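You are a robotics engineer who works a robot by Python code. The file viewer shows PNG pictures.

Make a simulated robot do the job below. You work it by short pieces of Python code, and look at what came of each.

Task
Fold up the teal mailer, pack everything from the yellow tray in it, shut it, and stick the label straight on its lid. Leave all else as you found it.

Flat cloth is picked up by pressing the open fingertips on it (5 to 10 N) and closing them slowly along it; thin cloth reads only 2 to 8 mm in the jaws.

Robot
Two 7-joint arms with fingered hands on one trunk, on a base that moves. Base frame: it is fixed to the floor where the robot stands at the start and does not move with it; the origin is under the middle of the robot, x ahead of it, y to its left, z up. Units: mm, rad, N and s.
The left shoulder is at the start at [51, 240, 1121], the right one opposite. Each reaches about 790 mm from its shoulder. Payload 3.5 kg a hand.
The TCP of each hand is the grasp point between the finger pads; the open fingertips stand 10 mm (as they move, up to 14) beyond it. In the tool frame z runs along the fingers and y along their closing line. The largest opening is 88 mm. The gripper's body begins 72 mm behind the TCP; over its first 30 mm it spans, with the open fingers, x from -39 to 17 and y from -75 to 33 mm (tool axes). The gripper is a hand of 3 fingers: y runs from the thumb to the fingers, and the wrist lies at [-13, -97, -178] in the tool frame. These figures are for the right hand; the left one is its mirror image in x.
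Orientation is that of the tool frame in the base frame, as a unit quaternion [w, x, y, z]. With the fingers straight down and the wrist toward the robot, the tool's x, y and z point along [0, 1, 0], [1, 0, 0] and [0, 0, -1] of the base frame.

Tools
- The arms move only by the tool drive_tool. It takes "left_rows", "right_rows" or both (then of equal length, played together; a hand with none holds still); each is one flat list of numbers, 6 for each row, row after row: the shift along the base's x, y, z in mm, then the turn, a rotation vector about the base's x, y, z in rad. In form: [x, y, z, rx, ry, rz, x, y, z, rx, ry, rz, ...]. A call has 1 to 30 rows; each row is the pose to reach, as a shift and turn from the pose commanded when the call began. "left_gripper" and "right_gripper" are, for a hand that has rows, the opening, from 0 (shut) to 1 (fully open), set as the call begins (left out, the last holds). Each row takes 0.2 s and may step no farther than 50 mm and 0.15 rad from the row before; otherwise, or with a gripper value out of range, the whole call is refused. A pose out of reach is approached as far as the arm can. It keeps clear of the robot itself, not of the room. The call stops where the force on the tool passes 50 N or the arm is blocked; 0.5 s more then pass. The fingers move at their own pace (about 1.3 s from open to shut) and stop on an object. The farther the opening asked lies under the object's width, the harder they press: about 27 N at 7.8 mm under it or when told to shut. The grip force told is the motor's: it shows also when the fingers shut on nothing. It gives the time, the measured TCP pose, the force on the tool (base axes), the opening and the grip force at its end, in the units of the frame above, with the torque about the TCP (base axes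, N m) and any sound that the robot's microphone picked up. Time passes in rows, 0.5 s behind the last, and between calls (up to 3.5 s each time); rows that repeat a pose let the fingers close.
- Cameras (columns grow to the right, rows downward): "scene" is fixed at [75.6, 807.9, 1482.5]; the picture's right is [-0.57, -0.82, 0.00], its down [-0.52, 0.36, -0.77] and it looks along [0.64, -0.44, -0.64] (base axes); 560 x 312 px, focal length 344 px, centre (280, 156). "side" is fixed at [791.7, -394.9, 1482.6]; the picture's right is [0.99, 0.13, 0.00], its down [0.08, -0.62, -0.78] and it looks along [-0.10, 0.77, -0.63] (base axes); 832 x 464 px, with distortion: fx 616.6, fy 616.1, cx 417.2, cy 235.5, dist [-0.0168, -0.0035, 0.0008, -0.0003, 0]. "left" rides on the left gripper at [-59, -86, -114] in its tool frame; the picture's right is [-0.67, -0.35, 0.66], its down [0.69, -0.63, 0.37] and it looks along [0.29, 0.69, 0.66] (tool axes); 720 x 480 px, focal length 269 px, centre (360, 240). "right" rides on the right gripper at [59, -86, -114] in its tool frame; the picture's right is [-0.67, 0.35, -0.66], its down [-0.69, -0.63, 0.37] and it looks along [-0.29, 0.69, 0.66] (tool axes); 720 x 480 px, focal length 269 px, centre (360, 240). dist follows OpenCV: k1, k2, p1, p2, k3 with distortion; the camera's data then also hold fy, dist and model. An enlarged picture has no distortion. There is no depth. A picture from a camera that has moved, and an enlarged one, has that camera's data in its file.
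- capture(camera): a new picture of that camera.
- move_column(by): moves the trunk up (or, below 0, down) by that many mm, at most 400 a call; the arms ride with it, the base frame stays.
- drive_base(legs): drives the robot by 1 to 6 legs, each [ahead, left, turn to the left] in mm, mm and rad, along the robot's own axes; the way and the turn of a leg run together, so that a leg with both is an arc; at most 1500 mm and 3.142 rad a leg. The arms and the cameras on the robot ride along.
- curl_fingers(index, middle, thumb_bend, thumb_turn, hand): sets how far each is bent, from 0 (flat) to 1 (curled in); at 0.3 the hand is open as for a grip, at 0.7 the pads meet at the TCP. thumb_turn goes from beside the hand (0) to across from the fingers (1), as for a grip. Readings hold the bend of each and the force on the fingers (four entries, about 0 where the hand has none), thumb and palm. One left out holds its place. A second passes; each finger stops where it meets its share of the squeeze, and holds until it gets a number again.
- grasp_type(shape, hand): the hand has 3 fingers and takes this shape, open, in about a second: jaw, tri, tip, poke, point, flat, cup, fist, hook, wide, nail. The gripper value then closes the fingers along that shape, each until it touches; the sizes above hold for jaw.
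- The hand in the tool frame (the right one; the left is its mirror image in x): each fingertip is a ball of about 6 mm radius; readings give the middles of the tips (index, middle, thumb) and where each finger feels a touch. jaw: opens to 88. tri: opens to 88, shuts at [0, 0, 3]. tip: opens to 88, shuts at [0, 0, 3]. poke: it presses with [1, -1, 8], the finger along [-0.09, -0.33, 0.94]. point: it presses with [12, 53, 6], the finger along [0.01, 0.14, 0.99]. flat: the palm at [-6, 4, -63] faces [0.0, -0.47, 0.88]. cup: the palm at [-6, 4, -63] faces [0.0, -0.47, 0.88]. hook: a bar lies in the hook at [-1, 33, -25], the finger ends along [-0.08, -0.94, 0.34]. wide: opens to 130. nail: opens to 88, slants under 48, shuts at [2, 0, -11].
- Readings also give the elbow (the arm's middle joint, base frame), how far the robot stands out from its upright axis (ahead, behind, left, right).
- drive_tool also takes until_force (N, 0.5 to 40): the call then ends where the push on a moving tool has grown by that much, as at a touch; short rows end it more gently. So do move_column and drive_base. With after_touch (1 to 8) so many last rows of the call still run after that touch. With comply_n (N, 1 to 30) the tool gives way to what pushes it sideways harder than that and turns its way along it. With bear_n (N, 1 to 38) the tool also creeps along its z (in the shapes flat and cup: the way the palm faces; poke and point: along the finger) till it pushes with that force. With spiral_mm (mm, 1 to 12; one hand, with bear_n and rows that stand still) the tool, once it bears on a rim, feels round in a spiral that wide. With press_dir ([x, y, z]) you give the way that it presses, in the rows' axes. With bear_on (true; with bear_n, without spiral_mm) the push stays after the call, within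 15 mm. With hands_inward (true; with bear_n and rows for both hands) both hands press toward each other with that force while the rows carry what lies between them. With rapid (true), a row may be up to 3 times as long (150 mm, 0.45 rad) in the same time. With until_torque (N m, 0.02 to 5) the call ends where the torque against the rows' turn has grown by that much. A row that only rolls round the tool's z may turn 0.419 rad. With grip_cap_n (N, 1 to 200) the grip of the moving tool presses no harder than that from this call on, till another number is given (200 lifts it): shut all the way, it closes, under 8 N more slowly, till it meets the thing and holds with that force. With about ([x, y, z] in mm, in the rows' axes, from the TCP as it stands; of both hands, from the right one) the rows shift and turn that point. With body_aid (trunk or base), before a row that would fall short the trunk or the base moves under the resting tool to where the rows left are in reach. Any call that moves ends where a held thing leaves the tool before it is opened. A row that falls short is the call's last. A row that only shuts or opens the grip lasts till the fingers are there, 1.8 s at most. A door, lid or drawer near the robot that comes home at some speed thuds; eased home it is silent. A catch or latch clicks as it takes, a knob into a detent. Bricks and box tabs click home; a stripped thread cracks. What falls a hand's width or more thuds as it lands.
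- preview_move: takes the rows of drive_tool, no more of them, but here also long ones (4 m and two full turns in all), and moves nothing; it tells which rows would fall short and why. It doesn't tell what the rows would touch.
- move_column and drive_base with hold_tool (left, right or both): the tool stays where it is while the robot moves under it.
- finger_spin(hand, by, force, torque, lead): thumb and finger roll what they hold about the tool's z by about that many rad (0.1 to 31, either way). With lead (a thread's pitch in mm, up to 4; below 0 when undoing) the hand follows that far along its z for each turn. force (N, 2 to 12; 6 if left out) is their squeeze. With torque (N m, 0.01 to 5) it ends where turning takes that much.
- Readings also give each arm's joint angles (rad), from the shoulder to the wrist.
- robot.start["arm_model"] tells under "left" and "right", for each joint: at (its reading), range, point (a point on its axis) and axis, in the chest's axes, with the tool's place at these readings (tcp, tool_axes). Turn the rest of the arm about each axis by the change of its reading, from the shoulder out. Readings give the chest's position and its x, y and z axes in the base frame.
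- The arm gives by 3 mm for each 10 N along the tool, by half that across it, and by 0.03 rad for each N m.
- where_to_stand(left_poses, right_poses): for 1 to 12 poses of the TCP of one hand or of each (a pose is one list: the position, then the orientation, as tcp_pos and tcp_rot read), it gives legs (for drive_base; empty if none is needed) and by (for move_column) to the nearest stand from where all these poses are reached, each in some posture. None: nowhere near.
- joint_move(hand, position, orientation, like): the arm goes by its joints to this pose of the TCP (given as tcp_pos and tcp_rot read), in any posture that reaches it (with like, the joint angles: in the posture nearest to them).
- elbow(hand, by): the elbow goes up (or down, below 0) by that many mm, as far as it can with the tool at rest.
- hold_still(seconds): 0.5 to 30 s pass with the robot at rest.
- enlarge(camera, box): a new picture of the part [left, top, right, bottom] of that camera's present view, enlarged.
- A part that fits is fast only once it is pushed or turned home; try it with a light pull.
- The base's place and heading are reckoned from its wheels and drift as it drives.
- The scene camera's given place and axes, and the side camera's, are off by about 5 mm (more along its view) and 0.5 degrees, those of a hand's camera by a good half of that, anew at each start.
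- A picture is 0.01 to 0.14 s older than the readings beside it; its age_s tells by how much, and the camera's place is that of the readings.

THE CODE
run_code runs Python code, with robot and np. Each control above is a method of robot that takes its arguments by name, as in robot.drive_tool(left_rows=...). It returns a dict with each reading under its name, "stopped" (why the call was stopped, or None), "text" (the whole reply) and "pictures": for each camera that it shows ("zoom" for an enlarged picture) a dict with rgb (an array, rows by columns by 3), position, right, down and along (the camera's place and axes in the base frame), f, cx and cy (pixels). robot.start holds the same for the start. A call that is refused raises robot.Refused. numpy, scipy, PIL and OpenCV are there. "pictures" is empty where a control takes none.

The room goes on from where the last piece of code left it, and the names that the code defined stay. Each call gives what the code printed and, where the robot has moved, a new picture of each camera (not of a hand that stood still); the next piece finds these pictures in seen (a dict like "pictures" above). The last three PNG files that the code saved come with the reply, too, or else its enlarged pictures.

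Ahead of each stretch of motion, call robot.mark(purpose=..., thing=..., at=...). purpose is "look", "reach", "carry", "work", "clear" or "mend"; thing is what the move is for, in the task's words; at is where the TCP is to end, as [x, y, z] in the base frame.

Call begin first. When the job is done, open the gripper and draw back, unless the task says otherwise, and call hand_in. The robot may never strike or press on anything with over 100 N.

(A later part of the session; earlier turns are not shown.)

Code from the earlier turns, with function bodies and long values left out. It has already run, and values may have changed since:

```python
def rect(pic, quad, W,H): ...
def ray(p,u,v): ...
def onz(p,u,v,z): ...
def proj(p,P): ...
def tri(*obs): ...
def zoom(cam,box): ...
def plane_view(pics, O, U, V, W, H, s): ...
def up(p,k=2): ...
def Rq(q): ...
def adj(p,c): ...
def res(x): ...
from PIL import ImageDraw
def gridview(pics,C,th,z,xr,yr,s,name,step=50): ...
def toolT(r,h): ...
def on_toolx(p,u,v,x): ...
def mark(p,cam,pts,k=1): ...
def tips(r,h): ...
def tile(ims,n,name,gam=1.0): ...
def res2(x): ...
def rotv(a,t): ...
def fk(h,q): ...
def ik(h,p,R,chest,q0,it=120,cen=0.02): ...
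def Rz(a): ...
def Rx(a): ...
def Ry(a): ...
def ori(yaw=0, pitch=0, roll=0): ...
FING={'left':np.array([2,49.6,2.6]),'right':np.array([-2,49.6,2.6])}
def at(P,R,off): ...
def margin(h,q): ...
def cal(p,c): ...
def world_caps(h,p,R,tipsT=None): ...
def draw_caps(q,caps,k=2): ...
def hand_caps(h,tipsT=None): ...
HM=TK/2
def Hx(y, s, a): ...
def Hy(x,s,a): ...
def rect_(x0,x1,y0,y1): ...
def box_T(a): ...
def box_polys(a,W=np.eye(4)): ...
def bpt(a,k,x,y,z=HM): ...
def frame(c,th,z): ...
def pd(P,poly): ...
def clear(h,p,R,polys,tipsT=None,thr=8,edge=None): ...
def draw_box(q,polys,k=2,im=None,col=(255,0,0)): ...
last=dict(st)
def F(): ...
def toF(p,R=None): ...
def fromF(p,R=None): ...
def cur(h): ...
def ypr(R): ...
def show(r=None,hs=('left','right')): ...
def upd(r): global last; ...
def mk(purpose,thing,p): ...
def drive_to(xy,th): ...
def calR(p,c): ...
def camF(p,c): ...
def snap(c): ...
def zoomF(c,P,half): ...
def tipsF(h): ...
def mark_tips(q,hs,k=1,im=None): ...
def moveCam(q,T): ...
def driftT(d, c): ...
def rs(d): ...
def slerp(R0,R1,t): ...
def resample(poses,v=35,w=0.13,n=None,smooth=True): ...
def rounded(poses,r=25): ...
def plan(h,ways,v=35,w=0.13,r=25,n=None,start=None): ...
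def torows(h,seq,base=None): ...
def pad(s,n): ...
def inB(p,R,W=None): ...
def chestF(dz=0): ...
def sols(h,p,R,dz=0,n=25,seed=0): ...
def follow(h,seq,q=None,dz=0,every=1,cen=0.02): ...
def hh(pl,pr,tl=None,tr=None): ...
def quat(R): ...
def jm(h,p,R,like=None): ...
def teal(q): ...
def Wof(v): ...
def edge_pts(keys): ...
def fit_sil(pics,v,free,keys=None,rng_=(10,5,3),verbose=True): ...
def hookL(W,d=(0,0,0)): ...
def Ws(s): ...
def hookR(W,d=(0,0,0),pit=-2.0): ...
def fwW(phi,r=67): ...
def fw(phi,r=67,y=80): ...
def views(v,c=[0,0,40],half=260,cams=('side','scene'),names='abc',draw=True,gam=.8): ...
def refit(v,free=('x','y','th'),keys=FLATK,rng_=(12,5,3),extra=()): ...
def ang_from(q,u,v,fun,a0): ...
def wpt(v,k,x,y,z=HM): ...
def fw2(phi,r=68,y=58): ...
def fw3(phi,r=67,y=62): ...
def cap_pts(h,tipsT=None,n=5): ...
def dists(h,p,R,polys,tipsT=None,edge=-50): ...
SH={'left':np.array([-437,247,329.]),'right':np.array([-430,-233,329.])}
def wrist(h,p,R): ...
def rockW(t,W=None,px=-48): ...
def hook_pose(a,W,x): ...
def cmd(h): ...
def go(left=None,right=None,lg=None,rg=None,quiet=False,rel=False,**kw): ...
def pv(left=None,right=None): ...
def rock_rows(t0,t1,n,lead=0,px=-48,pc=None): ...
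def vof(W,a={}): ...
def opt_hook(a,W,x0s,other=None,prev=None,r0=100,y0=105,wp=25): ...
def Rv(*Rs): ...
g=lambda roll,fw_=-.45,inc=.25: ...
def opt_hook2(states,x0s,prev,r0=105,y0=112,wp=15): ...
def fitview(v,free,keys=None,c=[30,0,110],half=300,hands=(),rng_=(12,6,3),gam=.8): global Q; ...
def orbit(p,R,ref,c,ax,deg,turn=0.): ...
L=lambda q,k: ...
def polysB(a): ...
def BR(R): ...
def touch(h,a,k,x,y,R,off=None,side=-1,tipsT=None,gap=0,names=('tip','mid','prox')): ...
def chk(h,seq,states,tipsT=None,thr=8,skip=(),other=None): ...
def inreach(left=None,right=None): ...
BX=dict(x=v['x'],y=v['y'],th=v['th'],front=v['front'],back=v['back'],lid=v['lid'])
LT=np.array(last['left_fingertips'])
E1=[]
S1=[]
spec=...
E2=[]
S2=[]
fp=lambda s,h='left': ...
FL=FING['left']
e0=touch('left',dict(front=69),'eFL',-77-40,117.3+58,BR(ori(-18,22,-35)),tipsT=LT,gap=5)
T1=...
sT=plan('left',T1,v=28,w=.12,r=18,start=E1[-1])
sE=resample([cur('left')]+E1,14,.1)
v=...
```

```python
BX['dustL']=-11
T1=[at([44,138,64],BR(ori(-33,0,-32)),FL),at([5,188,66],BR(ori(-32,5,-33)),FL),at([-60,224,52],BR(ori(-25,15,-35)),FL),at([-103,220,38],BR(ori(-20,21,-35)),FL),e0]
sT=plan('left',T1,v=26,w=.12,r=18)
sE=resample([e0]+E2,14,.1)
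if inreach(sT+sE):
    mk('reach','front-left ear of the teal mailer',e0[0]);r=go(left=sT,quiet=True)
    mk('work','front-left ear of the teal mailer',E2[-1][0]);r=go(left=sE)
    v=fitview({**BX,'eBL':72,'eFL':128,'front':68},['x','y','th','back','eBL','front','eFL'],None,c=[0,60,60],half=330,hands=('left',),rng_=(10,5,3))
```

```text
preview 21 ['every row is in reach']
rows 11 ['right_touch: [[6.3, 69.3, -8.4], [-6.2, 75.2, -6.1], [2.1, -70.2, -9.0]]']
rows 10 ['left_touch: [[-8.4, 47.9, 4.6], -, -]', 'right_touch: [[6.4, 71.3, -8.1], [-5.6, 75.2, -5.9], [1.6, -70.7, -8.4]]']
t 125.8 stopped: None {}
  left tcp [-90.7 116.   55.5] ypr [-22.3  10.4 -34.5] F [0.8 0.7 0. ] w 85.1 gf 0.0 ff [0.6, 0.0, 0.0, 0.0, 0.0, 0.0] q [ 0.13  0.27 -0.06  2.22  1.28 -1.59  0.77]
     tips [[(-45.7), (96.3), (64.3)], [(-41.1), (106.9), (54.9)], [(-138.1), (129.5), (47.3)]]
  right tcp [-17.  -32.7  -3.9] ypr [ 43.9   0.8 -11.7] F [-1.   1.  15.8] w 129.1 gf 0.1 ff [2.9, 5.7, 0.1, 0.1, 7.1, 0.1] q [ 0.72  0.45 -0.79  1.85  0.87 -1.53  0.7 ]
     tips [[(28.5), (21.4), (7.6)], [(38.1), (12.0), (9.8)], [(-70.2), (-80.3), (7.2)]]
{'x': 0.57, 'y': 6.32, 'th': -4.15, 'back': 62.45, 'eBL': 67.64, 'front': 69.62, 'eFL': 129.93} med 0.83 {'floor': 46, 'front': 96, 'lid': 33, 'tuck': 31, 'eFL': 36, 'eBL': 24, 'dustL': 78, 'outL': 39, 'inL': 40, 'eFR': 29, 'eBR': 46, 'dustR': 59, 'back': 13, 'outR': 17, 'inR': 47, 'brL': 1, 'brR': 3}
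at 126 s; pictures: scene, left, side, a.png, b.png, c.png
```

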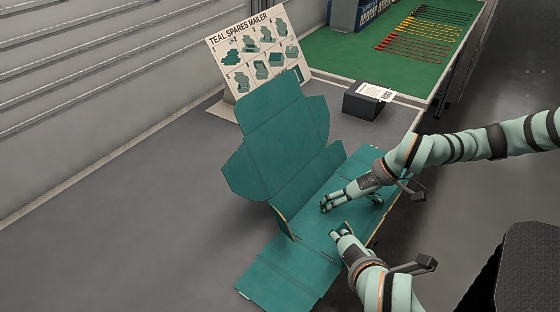

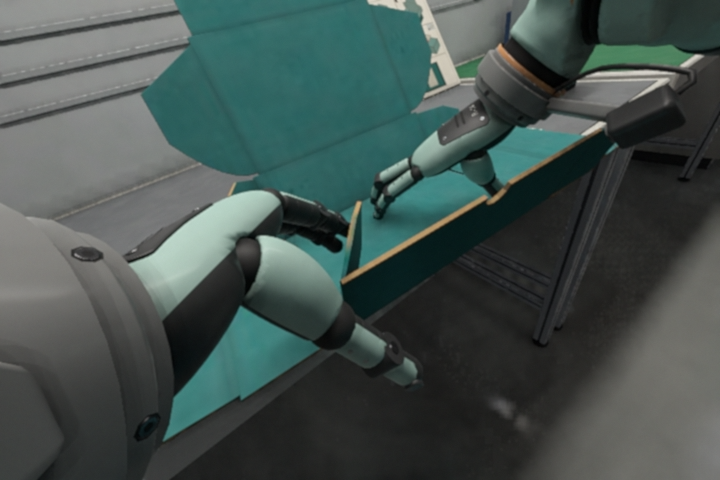

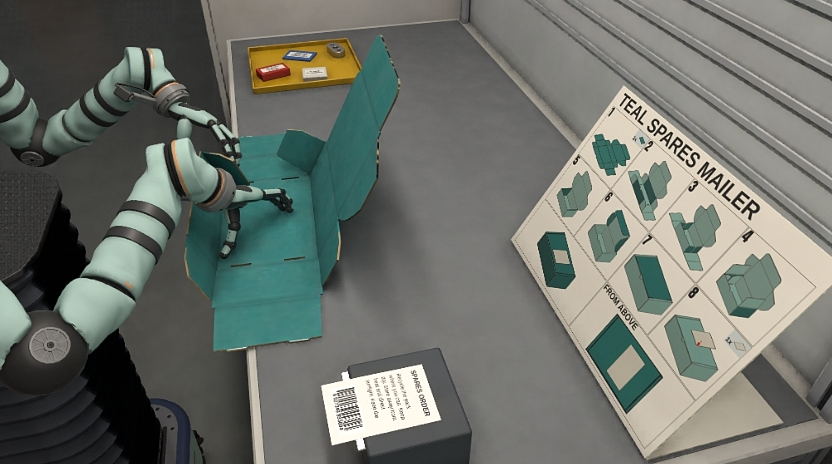

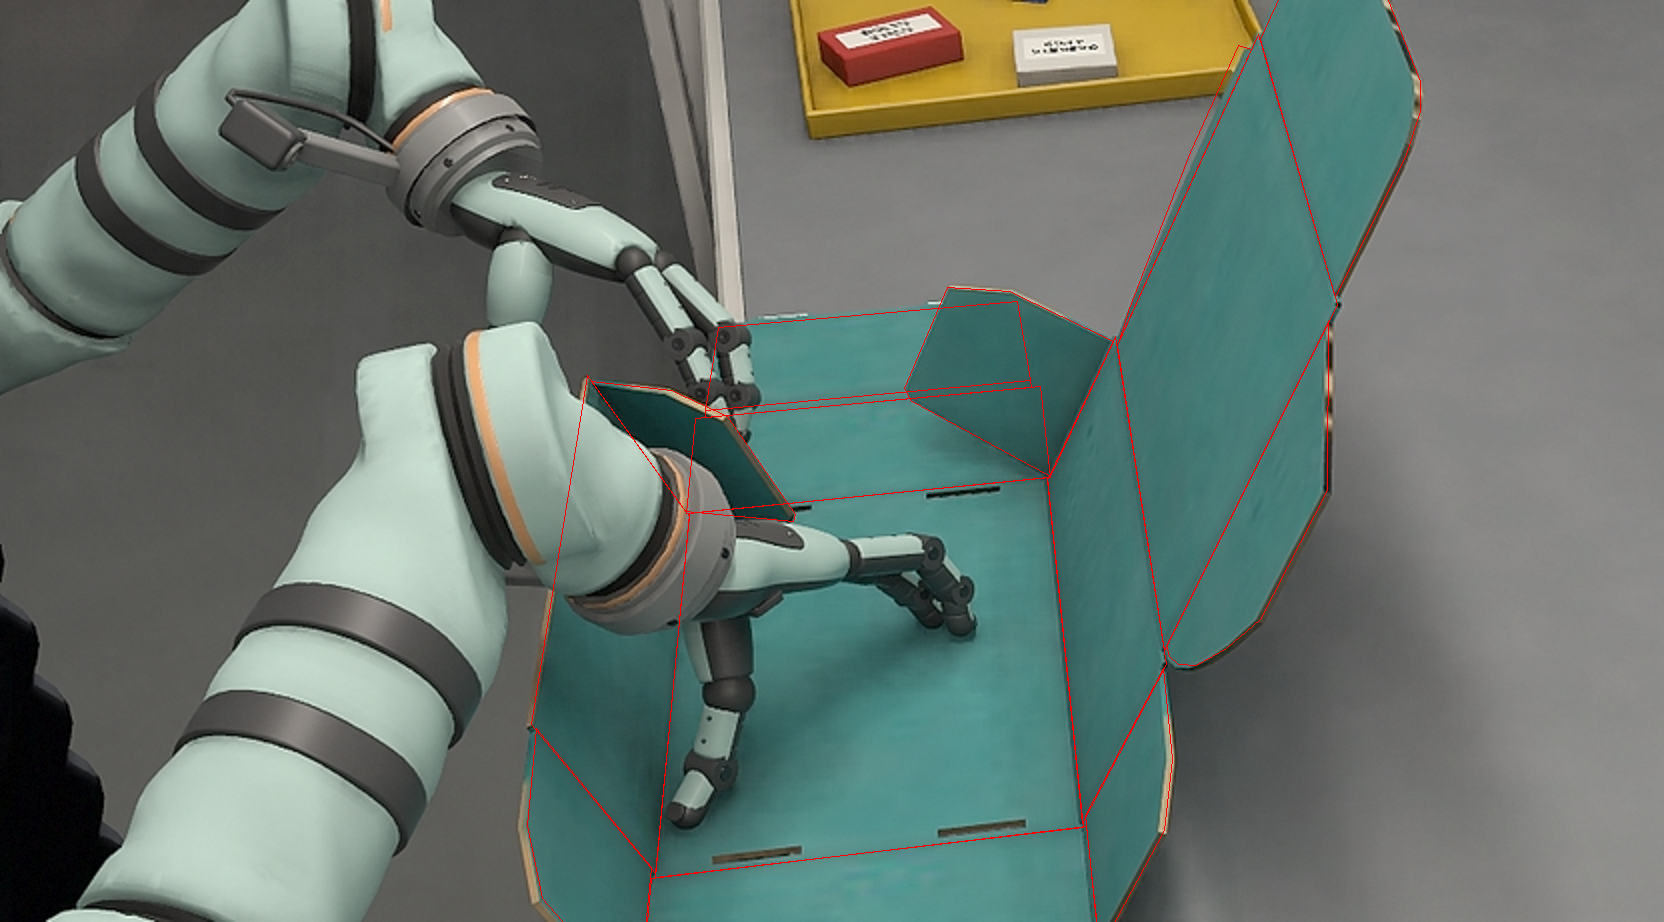

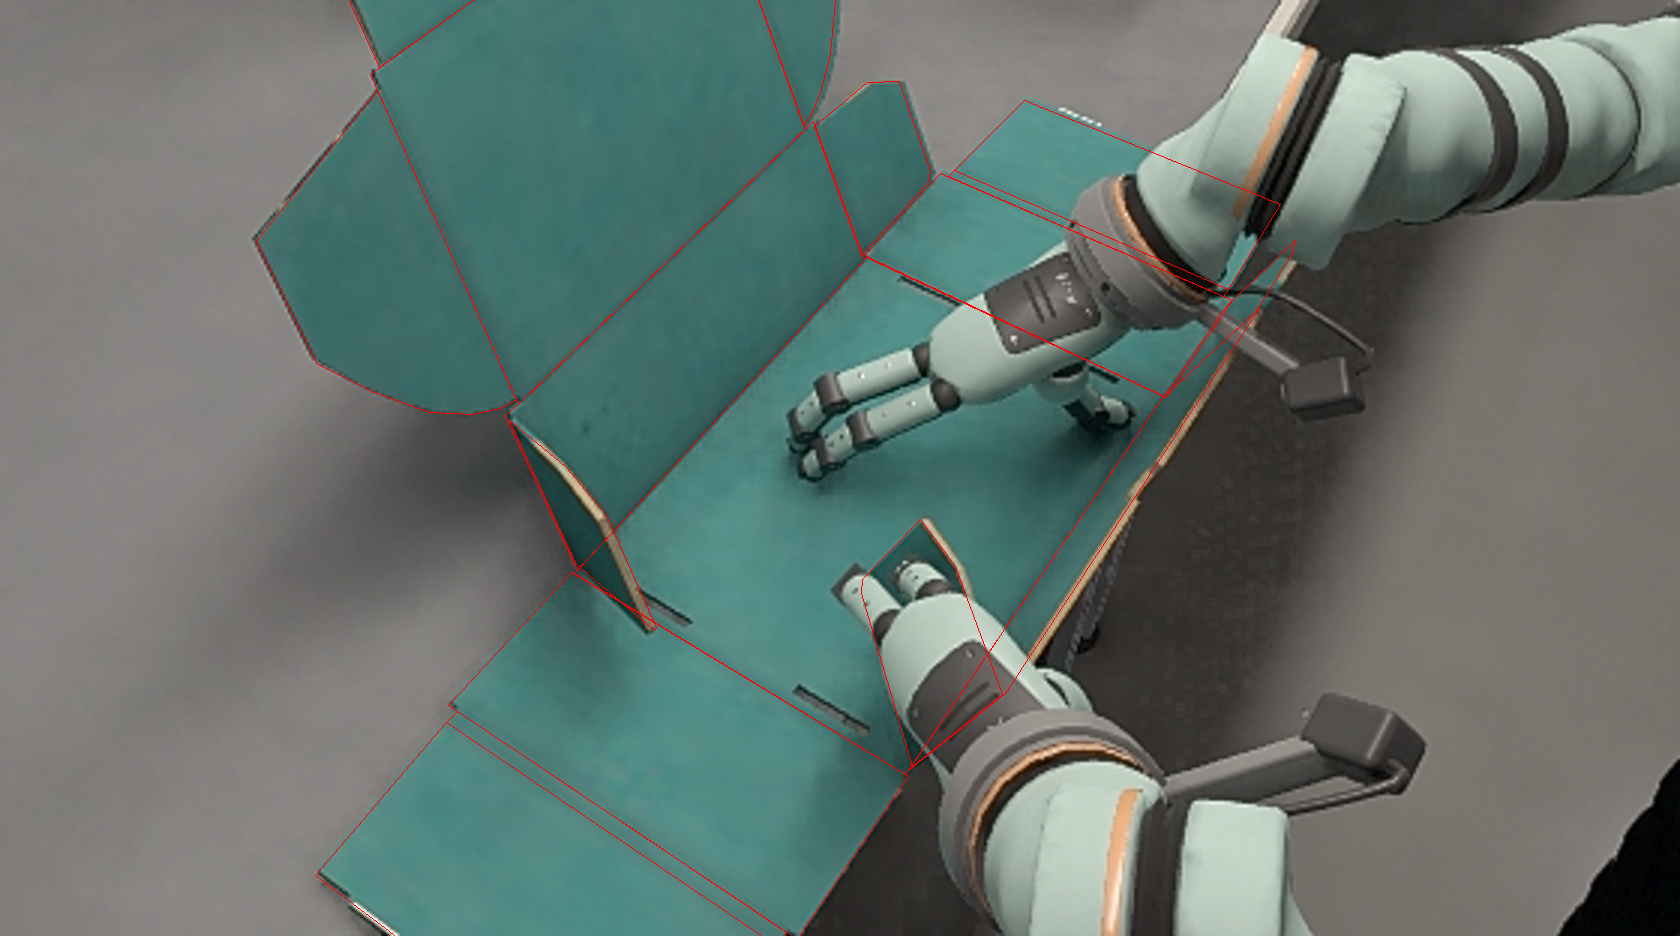

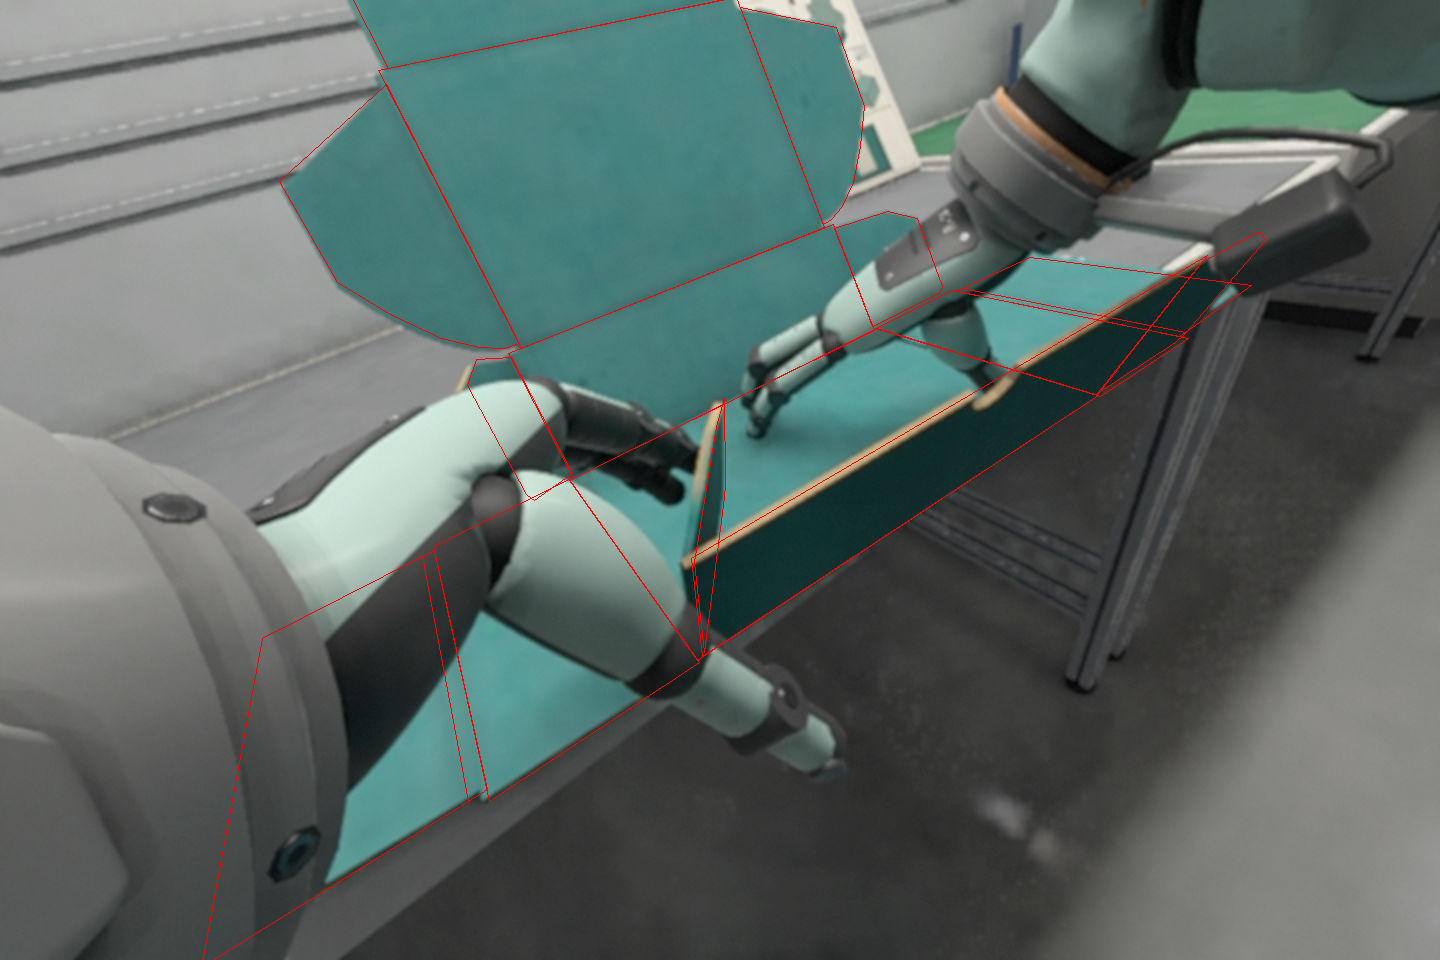

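```python
BX.update(x=0.1,y=5.9,th=-4.15,front=69.6,back=63.5,eBL=67.6,eFL=67);WB=Wof(BX)
q=zoomF('side',[-55,210,0],90);k=2;im=up(q,k);draw_box(q,polysB({}),k,im);d=ImageDraw.Draw(im)
for X,z,c in((-50,0,(255,255,0)),(-38,0,(0,255,255))):
    u=proj(q,np.array([[X,100,z],[X,420,z]]))*k;d.line([tuple(a) for a in u],fill=c)
im.save('a.png')
q=snap('left');im=up(q,k).point(lambda a:int(255*(a/255)**.6));draw_box(q,polysB({'eFL':130}),k,im);d=ImageDraw.Draw(im)
for X,z,c in((-50,0,(255,255,0)),(-50,-25,(0,255,255))):
    u=proj(q,np.array([[X,-300,z],[X,280,z]]))*k;d.line([tuple(a) for a in u],fill=c)
im.save('b.png')
for n,a,b,r in hand_caps('left',LT): print(n,a.round(),b.round(),r) if n!='flange' else None
print(wpt({**BX},'outL',-78.3,199.5),wpt({**BX},'outL',-78.3,160))
```

```text
prox0 [ -9.  24. -68.] [ -7.  40. -33.] 7.8
mid0 [ -7.  40. -33.] [ -6.  46. -12.] 7.2
tip0 [ -6.  46. -12.] [-5. 49.  3.] 6.2
prox1 [ 15.  27. -70.] [ 12.  54. -37.] 7.8
mid1 [ 12.  54. -37.] [ 10.  55. -12.] 7.2
tip1 [ 10.  55. -12.] [ 9. 49.  3.] 6.2
thenar [ -3. -26. -76.] [ -2. -36. -55.] 13
thumb [ -2. -42. -41.] [ -0. -49. -15.] 8
thumb [ -3. -26. -76.] [ -2. -42. -41.] 9
ttip [ -0. -49. -15.] [  0. -50.   1.] 7.2
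palm [ -6.  17. -73.] [ -2. -30. -99.] 12.5
palm [ 12.  17. -73.] [ 16. -30. -99.] 12.5
wrist [  13.  -91. -170.] [  13. -103. -186.] 52
cam [ -62.  -94. -122.] [ -66. -104. -131.] 19
[-63.5573 210.5433   1.4   ] [-66.4158 171.1469   1.4   ]
at 126 s; pictures: a.png, b.png
```

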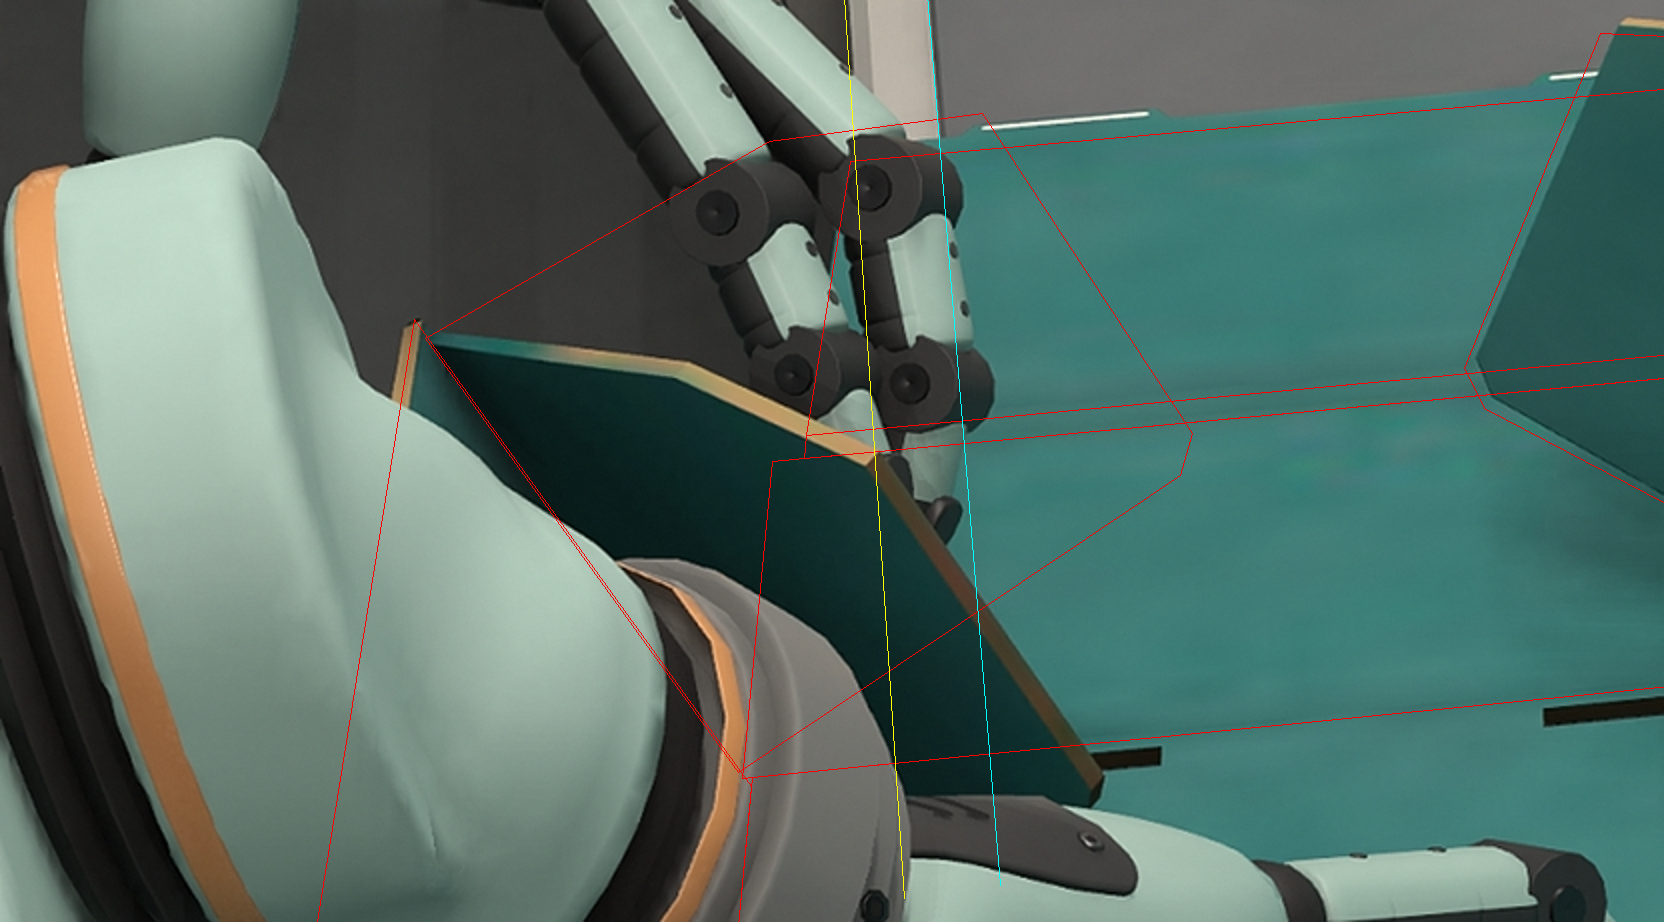

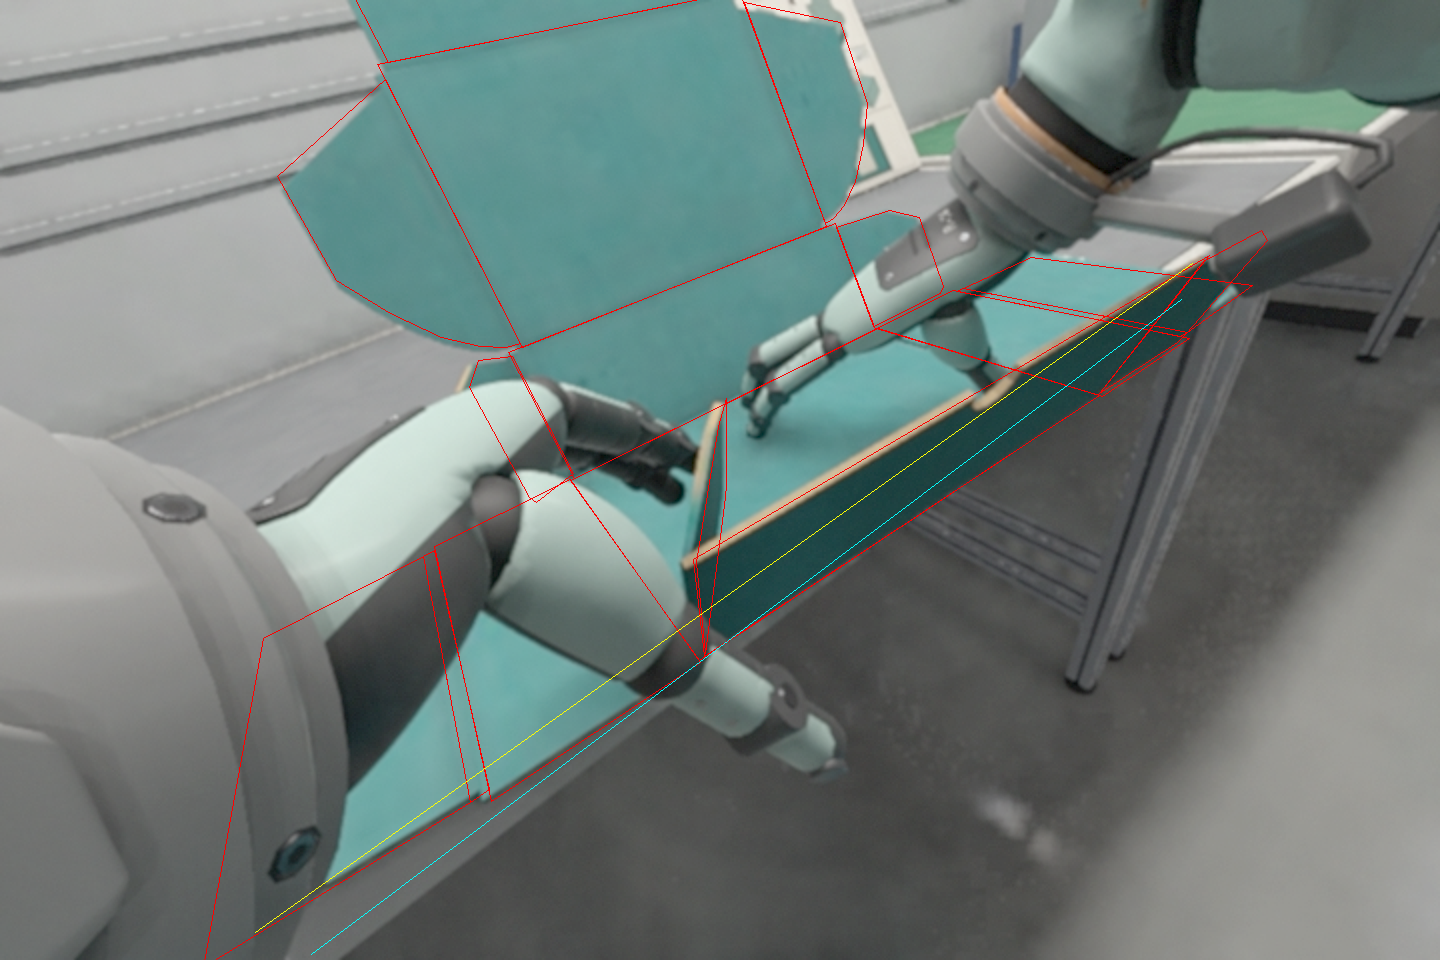

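```python
def two(h,Pf,Pt,zh,tipsT):
    "finger mean at Pf (its X adapted), thumb tip at Pt; all in the box frame"
    f=np.mean(tipsT[:2],0);t=np.array(tipsT[2]);L=np.linalg.norm(f-t);Pf=np.array(Pf,float);Pt=np.array(Pt,float)
    Pf[0]=Pt[0]+np.sqrt(max(L*L-((Pf-Pt)[1:]**2).sum(),1))
    def fr(y,z): y=y/np.linalg.norm(y);z=z-y*(y@z);z/=np.linalg.norm(z);return np.c_[np.cross(y,z),y,z]
    R=fr(Pf-Pt,np.array(zh,float))@fr(f-t,np.array([0,0,1.])).T
    return inB(Pt-R@t,R)
def flapS(n,a,phi,**k): return {'out'+n:a,'br'+n:phi/2,'in'+n:phi/2,**k}
def fpt(n,a,phi,r,x=0,off=8.5):
    s=1 if n=='L' else -1;y=120.3+r;k='out'+n if y<199.5 else 'in'+n
    return bpt(flapS(n,a,phi),k,x,s*y,-off+1.4)
F0=at([-58.5,190,-15],ori(0,84,0),FL)
F1=[F0];SF=[{}]
for a,r_,x,o in((4,66,-71.5,(3,84,-2)),(16,72,-69,(2,82,-6)),(30,94,-61,(0,77,-12)),(45,114,-56,(0,68,-18)),(60,125,-52,(0,57,-23))):
    st=flapS('L',a,0);e=max(67,90-max(0,(88-a))*.7);st.update(eFL=e,eBL=e)
    F1.append(touch('left',st,'outL' if r_<79 else 'inL',x,120.3+r_,BR(ori(*o)),tipsT=LT));SF.append(st)
for a,phi,r_,Pt,fw,zh in((73,0,129,(-116,130,62),69,(.7,-.35,-.6)),(82,0,131,(-111,106,62),70,(.7,-.35,-.6)),(88,2,133,(-97,97,60),80,(.7,-.35,-.6)),(90,10,134,(-87.5,94,58),88,(.7,-.35,-.6)),(90,30,136,(-87.5,94,57),88,(.6,-.3,-.7)),(90,50,138,(-87.5,94,56),88,(.5,-.25,-.8)),(90,66,138,(-87.5,94,55),88,(.45,-.2,-.85))):
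    e=max(67,90-max(0,(88-a))*.7);st=flapS('L',a,phi,front=fw,eFL=e,eBL=e);F1.append(two('left',fpt('L',a,phi,r_),Pt,zh,LT));SF.append(st)
chk('left',F1,SF,LT,8)
print(fp(F1));print([round(np.linalg.norm(wrist('left',*s)-SH['left'])) for s in F1])
A1=[at([-28,150,58],BR(ori(-18,15,-33)),FL),at([-60,198,42],BR(ori(-12,40,-22)),FL),at([-86,200,5],ori(-6,66,-9),FL),at([-78,192,-16],ori(-1,81,-2),FL),F0]
sA=plan('left',A1,v=26,w=.13,r=15);chk('left',sA,[{}]*len(sA),LT,8)
sF=resample(F1,18,.1);print(len(sA),len(sF))
inreach(sA+resample(F1,30,.14));q=follow('left',sA+sF,every=3)
```

```text
0 [-66. 188. -64.] [-0. 84.  0.] {'table:tip1': 1.7, 'table:tip0': 2.2, 'outL:mid1': 3.5, 'outL:tip1': 4.3} 
1 [-66. 194. -54.] [-1.1 84.  -2. ] {'outL:tip1': -0.2, 'outL:mid1': -0.1, 'table:tip1': 0.8, 'table:tip0': 1.5, 'outL:tip0': 2.9} 
2 [-65. 196. -38.] [-2.1 82.  -6. ] {'outL:mid1': -0.0, 'outL:tip1': 1.0, 'outL:tip0': 1.2, 'outL:mid0': 2.1, 'brL:mid1': 2.5} 
3 [-60. 207.  -9.] [ -4.1  77.  -12. ] {'inL:mid0': -0.2, 'brL:mid0': 0.1, 'inL:tip0': 0.7, 'brL:tip0': 1.1, 'outL:mid0': 3.2} 
4 [-62. 208.  28.] [ -4.1  68.  -18. ] {'inL:mid0': -0.1, 'inL:tip0': 1.1} 
5 [-68. 192.  65.] [ -4.1  57.  -23. ] {'inL:mid0': -0.2, 'inL:tip0': 1.4, 'inL:prox0': 7.4} 
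6 [-71. 159.  94.] [ -4.6  46.5 -29.9] {'inL:tip0': -6.0, 'inL:mid0': -5.9, 'inL:prox0': -1.3, 'inL:tip1': 7.8} 
7 [-73. 138.  98.] [ -4.3  54.4 -29.9] {'inL:tip0': -5.7, 'inL:mid0': -5.1, 'front:ttip': 2.6, 'inL:prox0': 6.0, 'eFL:ttip': 7.3} 
8 [-62. 125.  99.] [ -8.2  58.8 -26.2] {'inL:tip0': -5.4, 'inL:mid0': -3.9, 'inL:prox0': -0.0, 'front:ttip': 0.9, 'inL:tip1': 7.2} 
9 [-53. 117.  99.] [-12.4  60.1 -21.9] {'inL:tip0': -5.0, 'inL:mid0': -2.2, 'front:ttip': -0.1, 'inL:prox0': 1.9, 'inL:tip1': 6.8} 
10 [-51. 107.  97.] [-16.5  55.1 -12.9] {'inL:tip0': -4.1, 'front:ttip': -0.0, 'inL:mid0': 0.9, 'inL:tip1': 5.9, 'inL:prox0': 7.9} 
11 [-48.  98.  93.] [-21.2  47.1  -6.3] {'inL:tip0': -2.7, 'front:ttip': -0.0, 'inL:tip1': 4.5, 'inL:mid0': 4.7} 
12 [-44.  92.  87.] [-23.3  38.5  -2.6] {'inL:tip0': -1.4, 'front:ttip': 0.0, 'inL:tip1': 3.2, 'front:thumb': 7.3, 'inL:mid0': 7.7} 
[[-59.0, 190.0, -15.0], [-58.0, 197.0, -5.0], [-55.0, 203.0, 11.0], [-46.0, 218.0, 37.0], [-40.0, 222.0, 70.0], [-37.0, 207.0, 101.0], [-34.0, 175.0, 123.0], [-41.0, 157.0, 130.0], [-32.0, 141.0, 135.0], [-23.0, 128.0, 137.0], [-19.0, 109.0, 135.0], [-12.0, 90.0, 127.0], [-6.0, 79.0, 116.0]]
[508, 498, 477, 435, 371, 307, 264, 281, 298, 307, 298, 290, 288]
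0 [-83. 139.  53.] [-22.2  12.7 -33.7] {'eFL:mid1': -7.5, 'eFL:prox1': -4.0, 'eFL:prox0': -2.1, 'eFL:mid0': -1.5, 'eFL:tip1': 3.0} 
1 [-79. 161.  48.] [-21.9  16.7 -32.1] {'eFL:tip0': -7.5, 'eFL:mid0': -3.5, 'eFL:tip1': -0.3, 'eFL:mid1': 3.1} 
2 [-84. 172.  40.] [-20.9  22.6 -29.5] {'eFL:tip0': 4.8} 
3 [-90. 180.  32.] [-19.6  28.4 -26.9] {} 
4 [-96. 188.  23.] [-18.   34.2 -24.4] {} 
5 [-100.  194.   14.] [-16.3  39.8 -21.8] {} 
6 [-103.  196.    4.] [-14.5  45.4 -18.9] {} 
7 [-105.  195.   -7.] [-12.6  50.9 -16. ] {} 
8 [-107.  195.  -19.] [-10.3  56.4 -13.2] {} 
9 [-108.  194.  -30.] [ -8.   62.  -10.6] {} 
10 [-105.  193.  -41.] [-5.7 67.7 -8. ] {} 
11 [-99. 191. -52.] [-3.7 73.6 -5.3] {} 
12 [-88. 189. -61.] [-1.6 79.6 -2.5] {} 
13 [-66. 188. -64.] [-0. 84.  0.] {'table:tip1': 1.7, 'table:tip0': 2.2, 'outL:mid1': 3.5, 'outL:tip1': 4.3} 
14 20
preview 28 ['every row is in reach']
   0 [ 0.11  0.44 -0.08  2.2   1.29 -1.38  0.73] m 0.32 err 0 elb [-413.  369.   48.]
   3 [-0.15  0.45 -0.08  2.25  0.97 -0.88  0.45] m 0.26 err 0 elb [-495.  375.   52.]
   6 [-0.36  0.33 -0.18  2.18  0.55 -0.26  0.16] m 0.34 err 0 elb [-564.  337.   55.]
   9 [-0.39  0.21 -0.29  1.9   0.34  0.43 -0.28] m 0.61 err 0 elb [-574.  297.   48.]
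   12 [-0.14  0.26 -0.49  1.43  0.27  1.21 -0.76] m 0.66 err 0 elb [-499.  308.   29.]
   15 [-0.06  0.36 -0.57  1.5   0.48  1.21 -0.8 ] m 0.76 err 0 elb [-475.  336.   34.]
   18 [-0.14  0.49 -0.53  1.89  1.01  0.85 -0.91] m 0.62 err 0 elb [-498.  373.   52.]
   21 [-0.1   0.65 -0.55  2.24  1.8   0.83 -1.47] m 0.28 err 0 elb [-483.  414.   73.]
   24 [ 0.25  0.9  -0.89  2.39  1.95  1.32 -1.55] m 0.13 err 0 elb [-382.  461.  122.]
   27 [ 0.31  0.79 -0.94  2.24  1.75  1.21 -1.53] m 0.27 err 0 elb [-366.  436.  102.]
   30 [ 0.61  0.98 -1.18  2.3   2.    1.28 -1.68] m 0.21 err 0 elb [-299.  460.  169.]
   33 [ 1.11  1.07 -1.57  2.33  2.35  1.34 -1.67] m 0.18 err 0 elb [-225.  449.  266.]
at 126 s; pictures: scene, side
```

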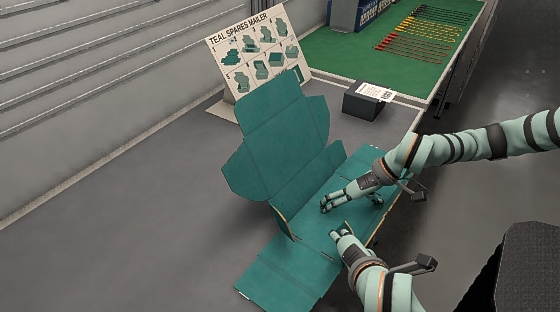

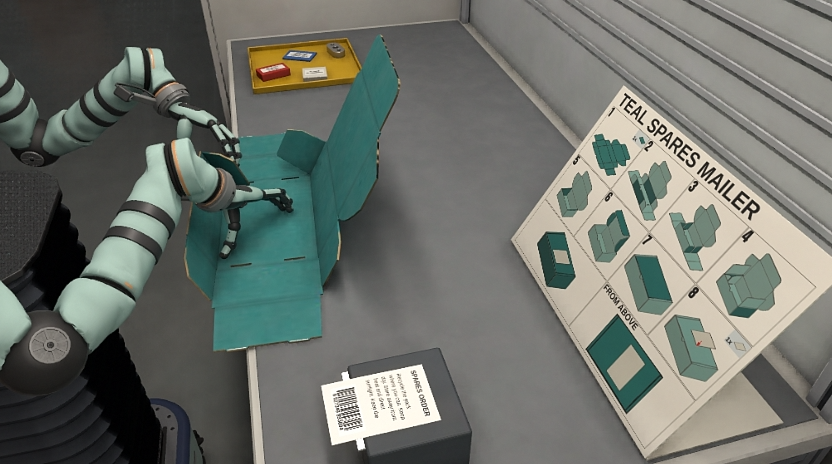

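```python
def fr(y,z):
    y=np.array(y,float);z=np.array(z,float);y/=np.linalg.norm(y);z=z-y*(y@z);z/=np.linalg.norm(z);return np.c_[np.cross(y,z),y,z]
def twoT(h,n,a,phi,r_,Pt,zh,tipsT,gap=0):
    P0,rr,nm=cap_pts(h,tipsT,7);sel=np.array([s.startswith(('tip','mid','prox')) for s in nm]);poly=polysB(flapS(n,a,phi))['in'+n]
    for off in np.arange(25,3,-.25):
        p,R=two(h,fpt(n,a,phi,r_,off=off),Pt,zh,tipsT)
        if (pd(P0[sel]@R.T+p,poly)-rr[sel]-HM).min()<gap: break
    return p,R
MID=LT[1]
RF=fr((.22,.2,.95),(.62,-.78,0))
F0=at([-58.5,184,-17],RF,MID)
F1=[F0];SF=[{}]
for a,r_,x,y,z in((4,56,-77,(.22,.2,.95),(.62,-.78,0)),(18,66,-74,(.27,.22,.94),(.58,-.8,0)),(32,92,-64,(.38,.25,.89),(.52,-.85,0)),(46,113,-57,(.5,.28,.82),(.45,-.89,0)),(60,124,-52,(.6,.3,.74),(.4,-.91,0))):
    st=flapS('L',a,0);e=max(67,90-max(0,(88-a))*.7);st.update(eFL=e,eBL=e)
    F1.append(touch('left',st,'outL' if r_<79 else 'inL',x,120.3+r_,BR(fr(y,z)),tipsT=LT));SF.append(st)
for a,phi,r_,Pt,fw,zh in((73,0,128,(-116,138,60),69,(.35,-.93,0)),(82,0,130,(-112,110,60),70,(.35,-.93,0)),(88,2,132,(-97,98,59),80,(.35,-.93,0)),(90,10,133,(-87.5,94,58),88,(.35,-.93,-.05)),(90,30,135,(-87.5,94,57),88,(.3,-.9,-.25)),(90,50,136,(-87.5,94,56),88,(.25,-.8,-.5)),(90,66,136,(-87.5,94,55),88,(.2,-.7,-.7))):
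    e=max(67,90-max(0,(88-a))*.7);st=flapS('L',a,phi,front=fw,eFL=e,eBL=e);F1.append(twoT('left','L',a,phi,r_,Pt,zh,LT));SF.append(st)
chk('left',F1,SF,LT,8)
print(fp(F1));print([round(np.linalg.norm(wrist('left',*s)-SH['left'])) for s in F1])
Rc=cur('left')[1]
A1=[at([-30,158,58],slerp(Rc,RF,.08),FL),at([-62,200,42],slerp(Rc,RF,.4),FL),at([-88,200,5],slerp(Rc,RF,.75),FL),at([-80,190,-19],slerp(Rc,RF,.96),MID),F0]
sA=plan('left',A1,v=24,w=.13,r=15);chk('left',sA,[{}]*len(sA),LT,8)
sF=resample(F1,18,.1);print(len(sA),len(sF))
inreach(sA+resample(F1,30,.14));q=follow('left',sA+sF,every=3)
```

```text
0 [-78. 171. -61.] [-51.5  91.1 -17.3] {'table:tip1': 2.3, 'outL:mid1': 4.8, 'outL:tip1': 5.8, 'outL:tip0': 7.0} 
1 [-79. 180. -51.] [-55.7  91.1 -17.3] {'outL:mid1': -0.0, 'outL:tip1': 1.0, 'outL:tip0': 1.4, 'table:tip1': 1.9, 'brL:mid1': 2.9} 
2 [-77. 188. -34.] [-58.2  91.1 -20.3] {'outL:tip0': -0.2, 'table:tip1': 3.8, 'brL:mid1': 5.1, 'inL:mid1': 5.4, 'outL:mid1': 5.6} 
3 [-71. 205.  -3.] [-62.7  90.9 -27.1] {'inL:tip0': -0.2, 'brL:tip0': 1.4, 'outL:tip0': 5.8, 'inL:mid0': 8.0} 
4 [-70. 207.  35.] [-67.3  91.4 -34.9] {'inL:tip0': -0.1} 
5 [-71. 191.  67.] [-70.4  91.9 -42.2] {'inL:tip0': -0.2, 'inL:tip1': 7.9} 
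6 [-69. 166.  91.] [-73.5  92.5 -51.2] {'inL:tip0': -0.0, 'inL:tip1': 5.8} 
7 [-73. 142.  95.] [-73.3  99.3 -44.5] {'inL:tip0': -0.2, 'front:ttip': 4.2, 'inL:tip1': 4.5, 'eFL:ttip': 6.2} 
8 [-62. 128.  97.] [-73.3  98.3 -39.9] {'inL:tip0': -0.1, 'front:ttip': 1.1, 'inL:tip1': 3.4, 'front:thumb': 7.1, 'eFL:thumb': 7.8} 
9 [-52. 119.  97.] [-71.1  92.3 -37.9] {'front:ttip': -0.1, 'inL:tip0': -0.1, 'inL:tip1': 2.4, 'front:thumb': 5.5, 'eFL:thumb': 7.4} 
10 [-50. 108.  97.] [-64.5  76.4 -36.1] {'inL:tip0': -0.1, 'front:ttip': -0.0, 'inL:tip1': 0.4, 'front:thumb': 4.5, 'eFL:thumb': 6.2} 
11 [-46. 100.  92.] [-53.6  58.6 -33.2] {'inL:tip1': -0.2, 'front:ttip': -0.0, 'inL:tip0': 1.0, 'front:thumb': 3.9, 'eFL:thumb': 5.7} 
12 [-44.  94.  87.] [-45.2  45.6 -29.4] {'front:ttip': 0.0, 'inL:tip1': -0.0, 'inL:tip0': 2.8, 'front:thumb': 3.4, 'eFL:thumb': 5.3} 
[[-64.0, 180.0, -15.0], [-64.0, 188.0, -5.0], [-60.0, 197.0, 12.0], [-49.0, 215.0, 40.0], [-42.0, 217.0, 74.0], [-38.0, 202.0, 103.0], [-31.0, 177.0, 121.0], [-40.0, 158.0, 129.0], [-31.0, 141.0, 134.0], [-22.0, 128.0, 135.0], [-17.0, 108.0, 134.0], [-10.0, 91.0, 125.0], [-5.0, 81.0, 115.0]]
[546, 543, 530, 506, 473, 437, 404, 412, 425, 425, 402, 369, 347]
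0 [-85. 139.  53.] [-23.6  13.3 -34.6] {'eFL:mid1': -8.1, 'eFL:prox1': -4.8, 'eFL:prox0': -2.3, 'eFL:mid0': -1.7, 'eFL:tip1': 3.7} 
1 [-80. 161.  50.] [-25.   16.4 -34.7] {'eFL:tip0': -7.3, 'eFL:mid0': -4.8, 'eFL:tip1': -2.6, 'eFL:mid1': 0.8} 
2 [-83. 179.  41.] [-28.6  24.3 -34.6] {} 
3 [-91. 191.  30.] [-32.5  33.  -34. ] {} 
4 [-99. 201.  19.] [-36.2  41.5 -32.9] {} 
5 [-105.  205.    7.] [-39.6  49.9 -31.4] {} 
6 [-108.  203.   -8.] [-42.7  57.9 -29.5] {} 
7 [-112.  201.  -22.] [-45.4  65.7 -27.3] {} 
8 [-113.  196.  -36.] [-47.6  73.2 -24.7] {} 
9 [-109.  189.  -49.] [-49.5  80.4 -22. ] {} 
10 [-100.  179.  -60.] [-50.9  87.4 -19. ] {} 
11 [-78. 171. -61.] [-51.5  91.1 -17.3] {'table:tip1': 2.3, 'outL:mid1': 4.8, 'outL:tip1': 5.8, 'outL:tip0': 7.0} 
12 21
preview 26 ['every row is in reach']
   0 [ 0.11  0.44 -0.07  2.19  1.32 -1.37  0.7 ] m 0.32 err 0 elb [-415.  370.   48.]
   3 [-0.12  0.52 -0.01  2.09  1.55 -0.85  0.03] m 0.42 err 0 elb [-486.  395.   61.]
   6 [-0.22  0.1   0.22  1.83  2.15 -1.1  -0.83] m 0.5 err 0 elb [-522.  282.   29.]
   9 [-0.03 -0.17  0.51  1.37  2.56 -1.68 -1.17] m 0.23 err 0 elb [-467.  208.   21.]
   12 [ 0.25 -0.18  0.79  1.04  2.68 -2.09 -1.07] m 0.18 err 0 elb [-391.  204.   27.]
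   15 [ 0.18 -0.15  0.68  1.28  2.62 -1.86 -0.81] m 0.24 err 0 elb [-408.  213.   23.]
   18 [ 0.07 -0.12  0.49  1.55  2.51 -1.55 -0.61] m 0.29 err 0 elb [-437.  222.   20.]
   21 [-0.04 -0.04  0.26  1.8   2.32 -1.16 -0.42] m 0.36 err 0 elb [-467.  239.   19.]
   24 [ 0.01 -0.14  0.21  1.71  2.46 -1.21 -0.75] m 0.26 err 0 elb [-453.  207.   21.]
   27 [ 0.05  0.03  0.1   1.8   2.19 -1.06 -0.64] m 0.44 err 0 elb [-439.  257.   19.]
   30 [ 0.07  0.3  -0.09  1.96  1.79 -0.79 -0.36] m 0.55 err 0 elb [-428.  329.   32.]
   32 [ 0.14  0.48 -0.22  2.05  1.39 -0.69  0.04] m 0.46 err 0 elb [-406.  375.   52.]
at 126 s; pictures: scene, side
```

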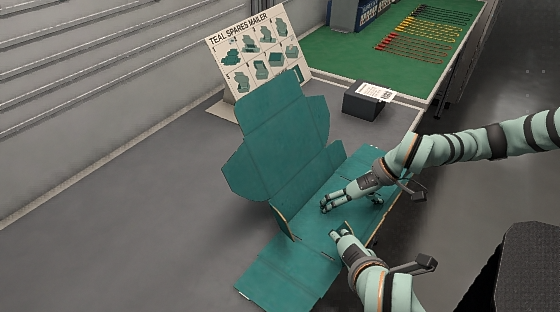

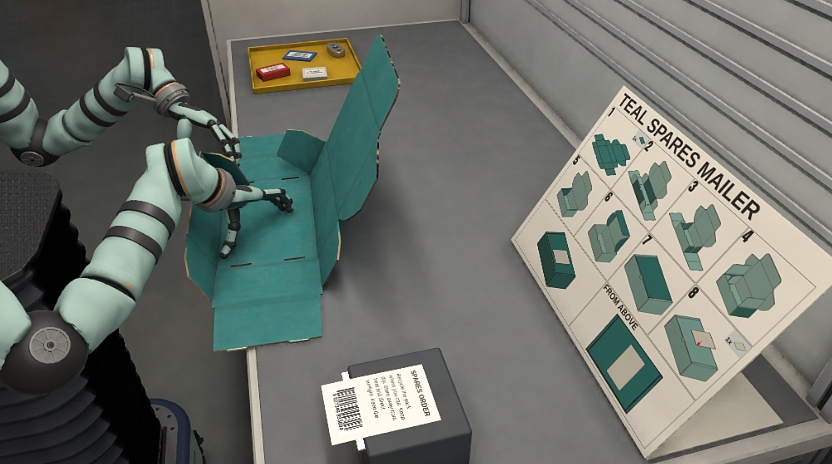

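```python
mk('reach','left side flap of the teal mailer',F0[0]);r=go(left=sA)
q=zoomF('scene',[-60,190,0],130);a=mark_tips(q,'left',3) if 0 else up(q,3);draw_box(q,polysB({}),3,a);a.save('a.png')
q=snap('left');im=up(q,2).point(lambda a:int(255*(a/255)**.6));draw_box(q,polysB({}),2,im);im.save('b.png')
q=zoomF('side',[-50,170,0],130);im=up(q,2);draw_box(q,polysB({}),2,im);im.save('c.png')
```

```text
rows 12 ['right_touch: [[5.7, 70.7, -7.8], [-5.7, 74.8, -6.1], [2.3, -71.3, -9.2]]']
t 128.8 stopped: None {}
  left tcp [-78.7 171.  -62.6] ypr [-51.5  91.2 -17.1] F [-0.1  0.3  0.4] w 85.2 gf 0.1 ff [0.0, 0.0, 0.1, 0.0, 0.0, 0.0] q [ 0.15 -0.1   0.48  0.98  2.86 -1.88 -1.38]
     tips [[(-70.5), (176.5), (-14.3)], [(-59.1), (183.4), (-17.9)], [(-89.0), (160.4), (-110.4)]]
  right tcp [-17.  -32.7  -3.9] ypr [ 44.    0.8 -11.7] F [-1.4  0.2 17.1] w 130.0 gf 0.0 ff [1.9, 7.0, 0.0, 0.1, 8.4, 0.0] q [ 0.72  0.45 -0.79  1.85  0.86 -1.52  0.7 ]
     tips [[(27.9), (21.3), (7.2)], [(38.0), (12.1), (9.7)], [(-71.5), (-78.4), (6.8)]]
at 129 s; pictures: scene, left, side, a.png, b.png, c.png
```

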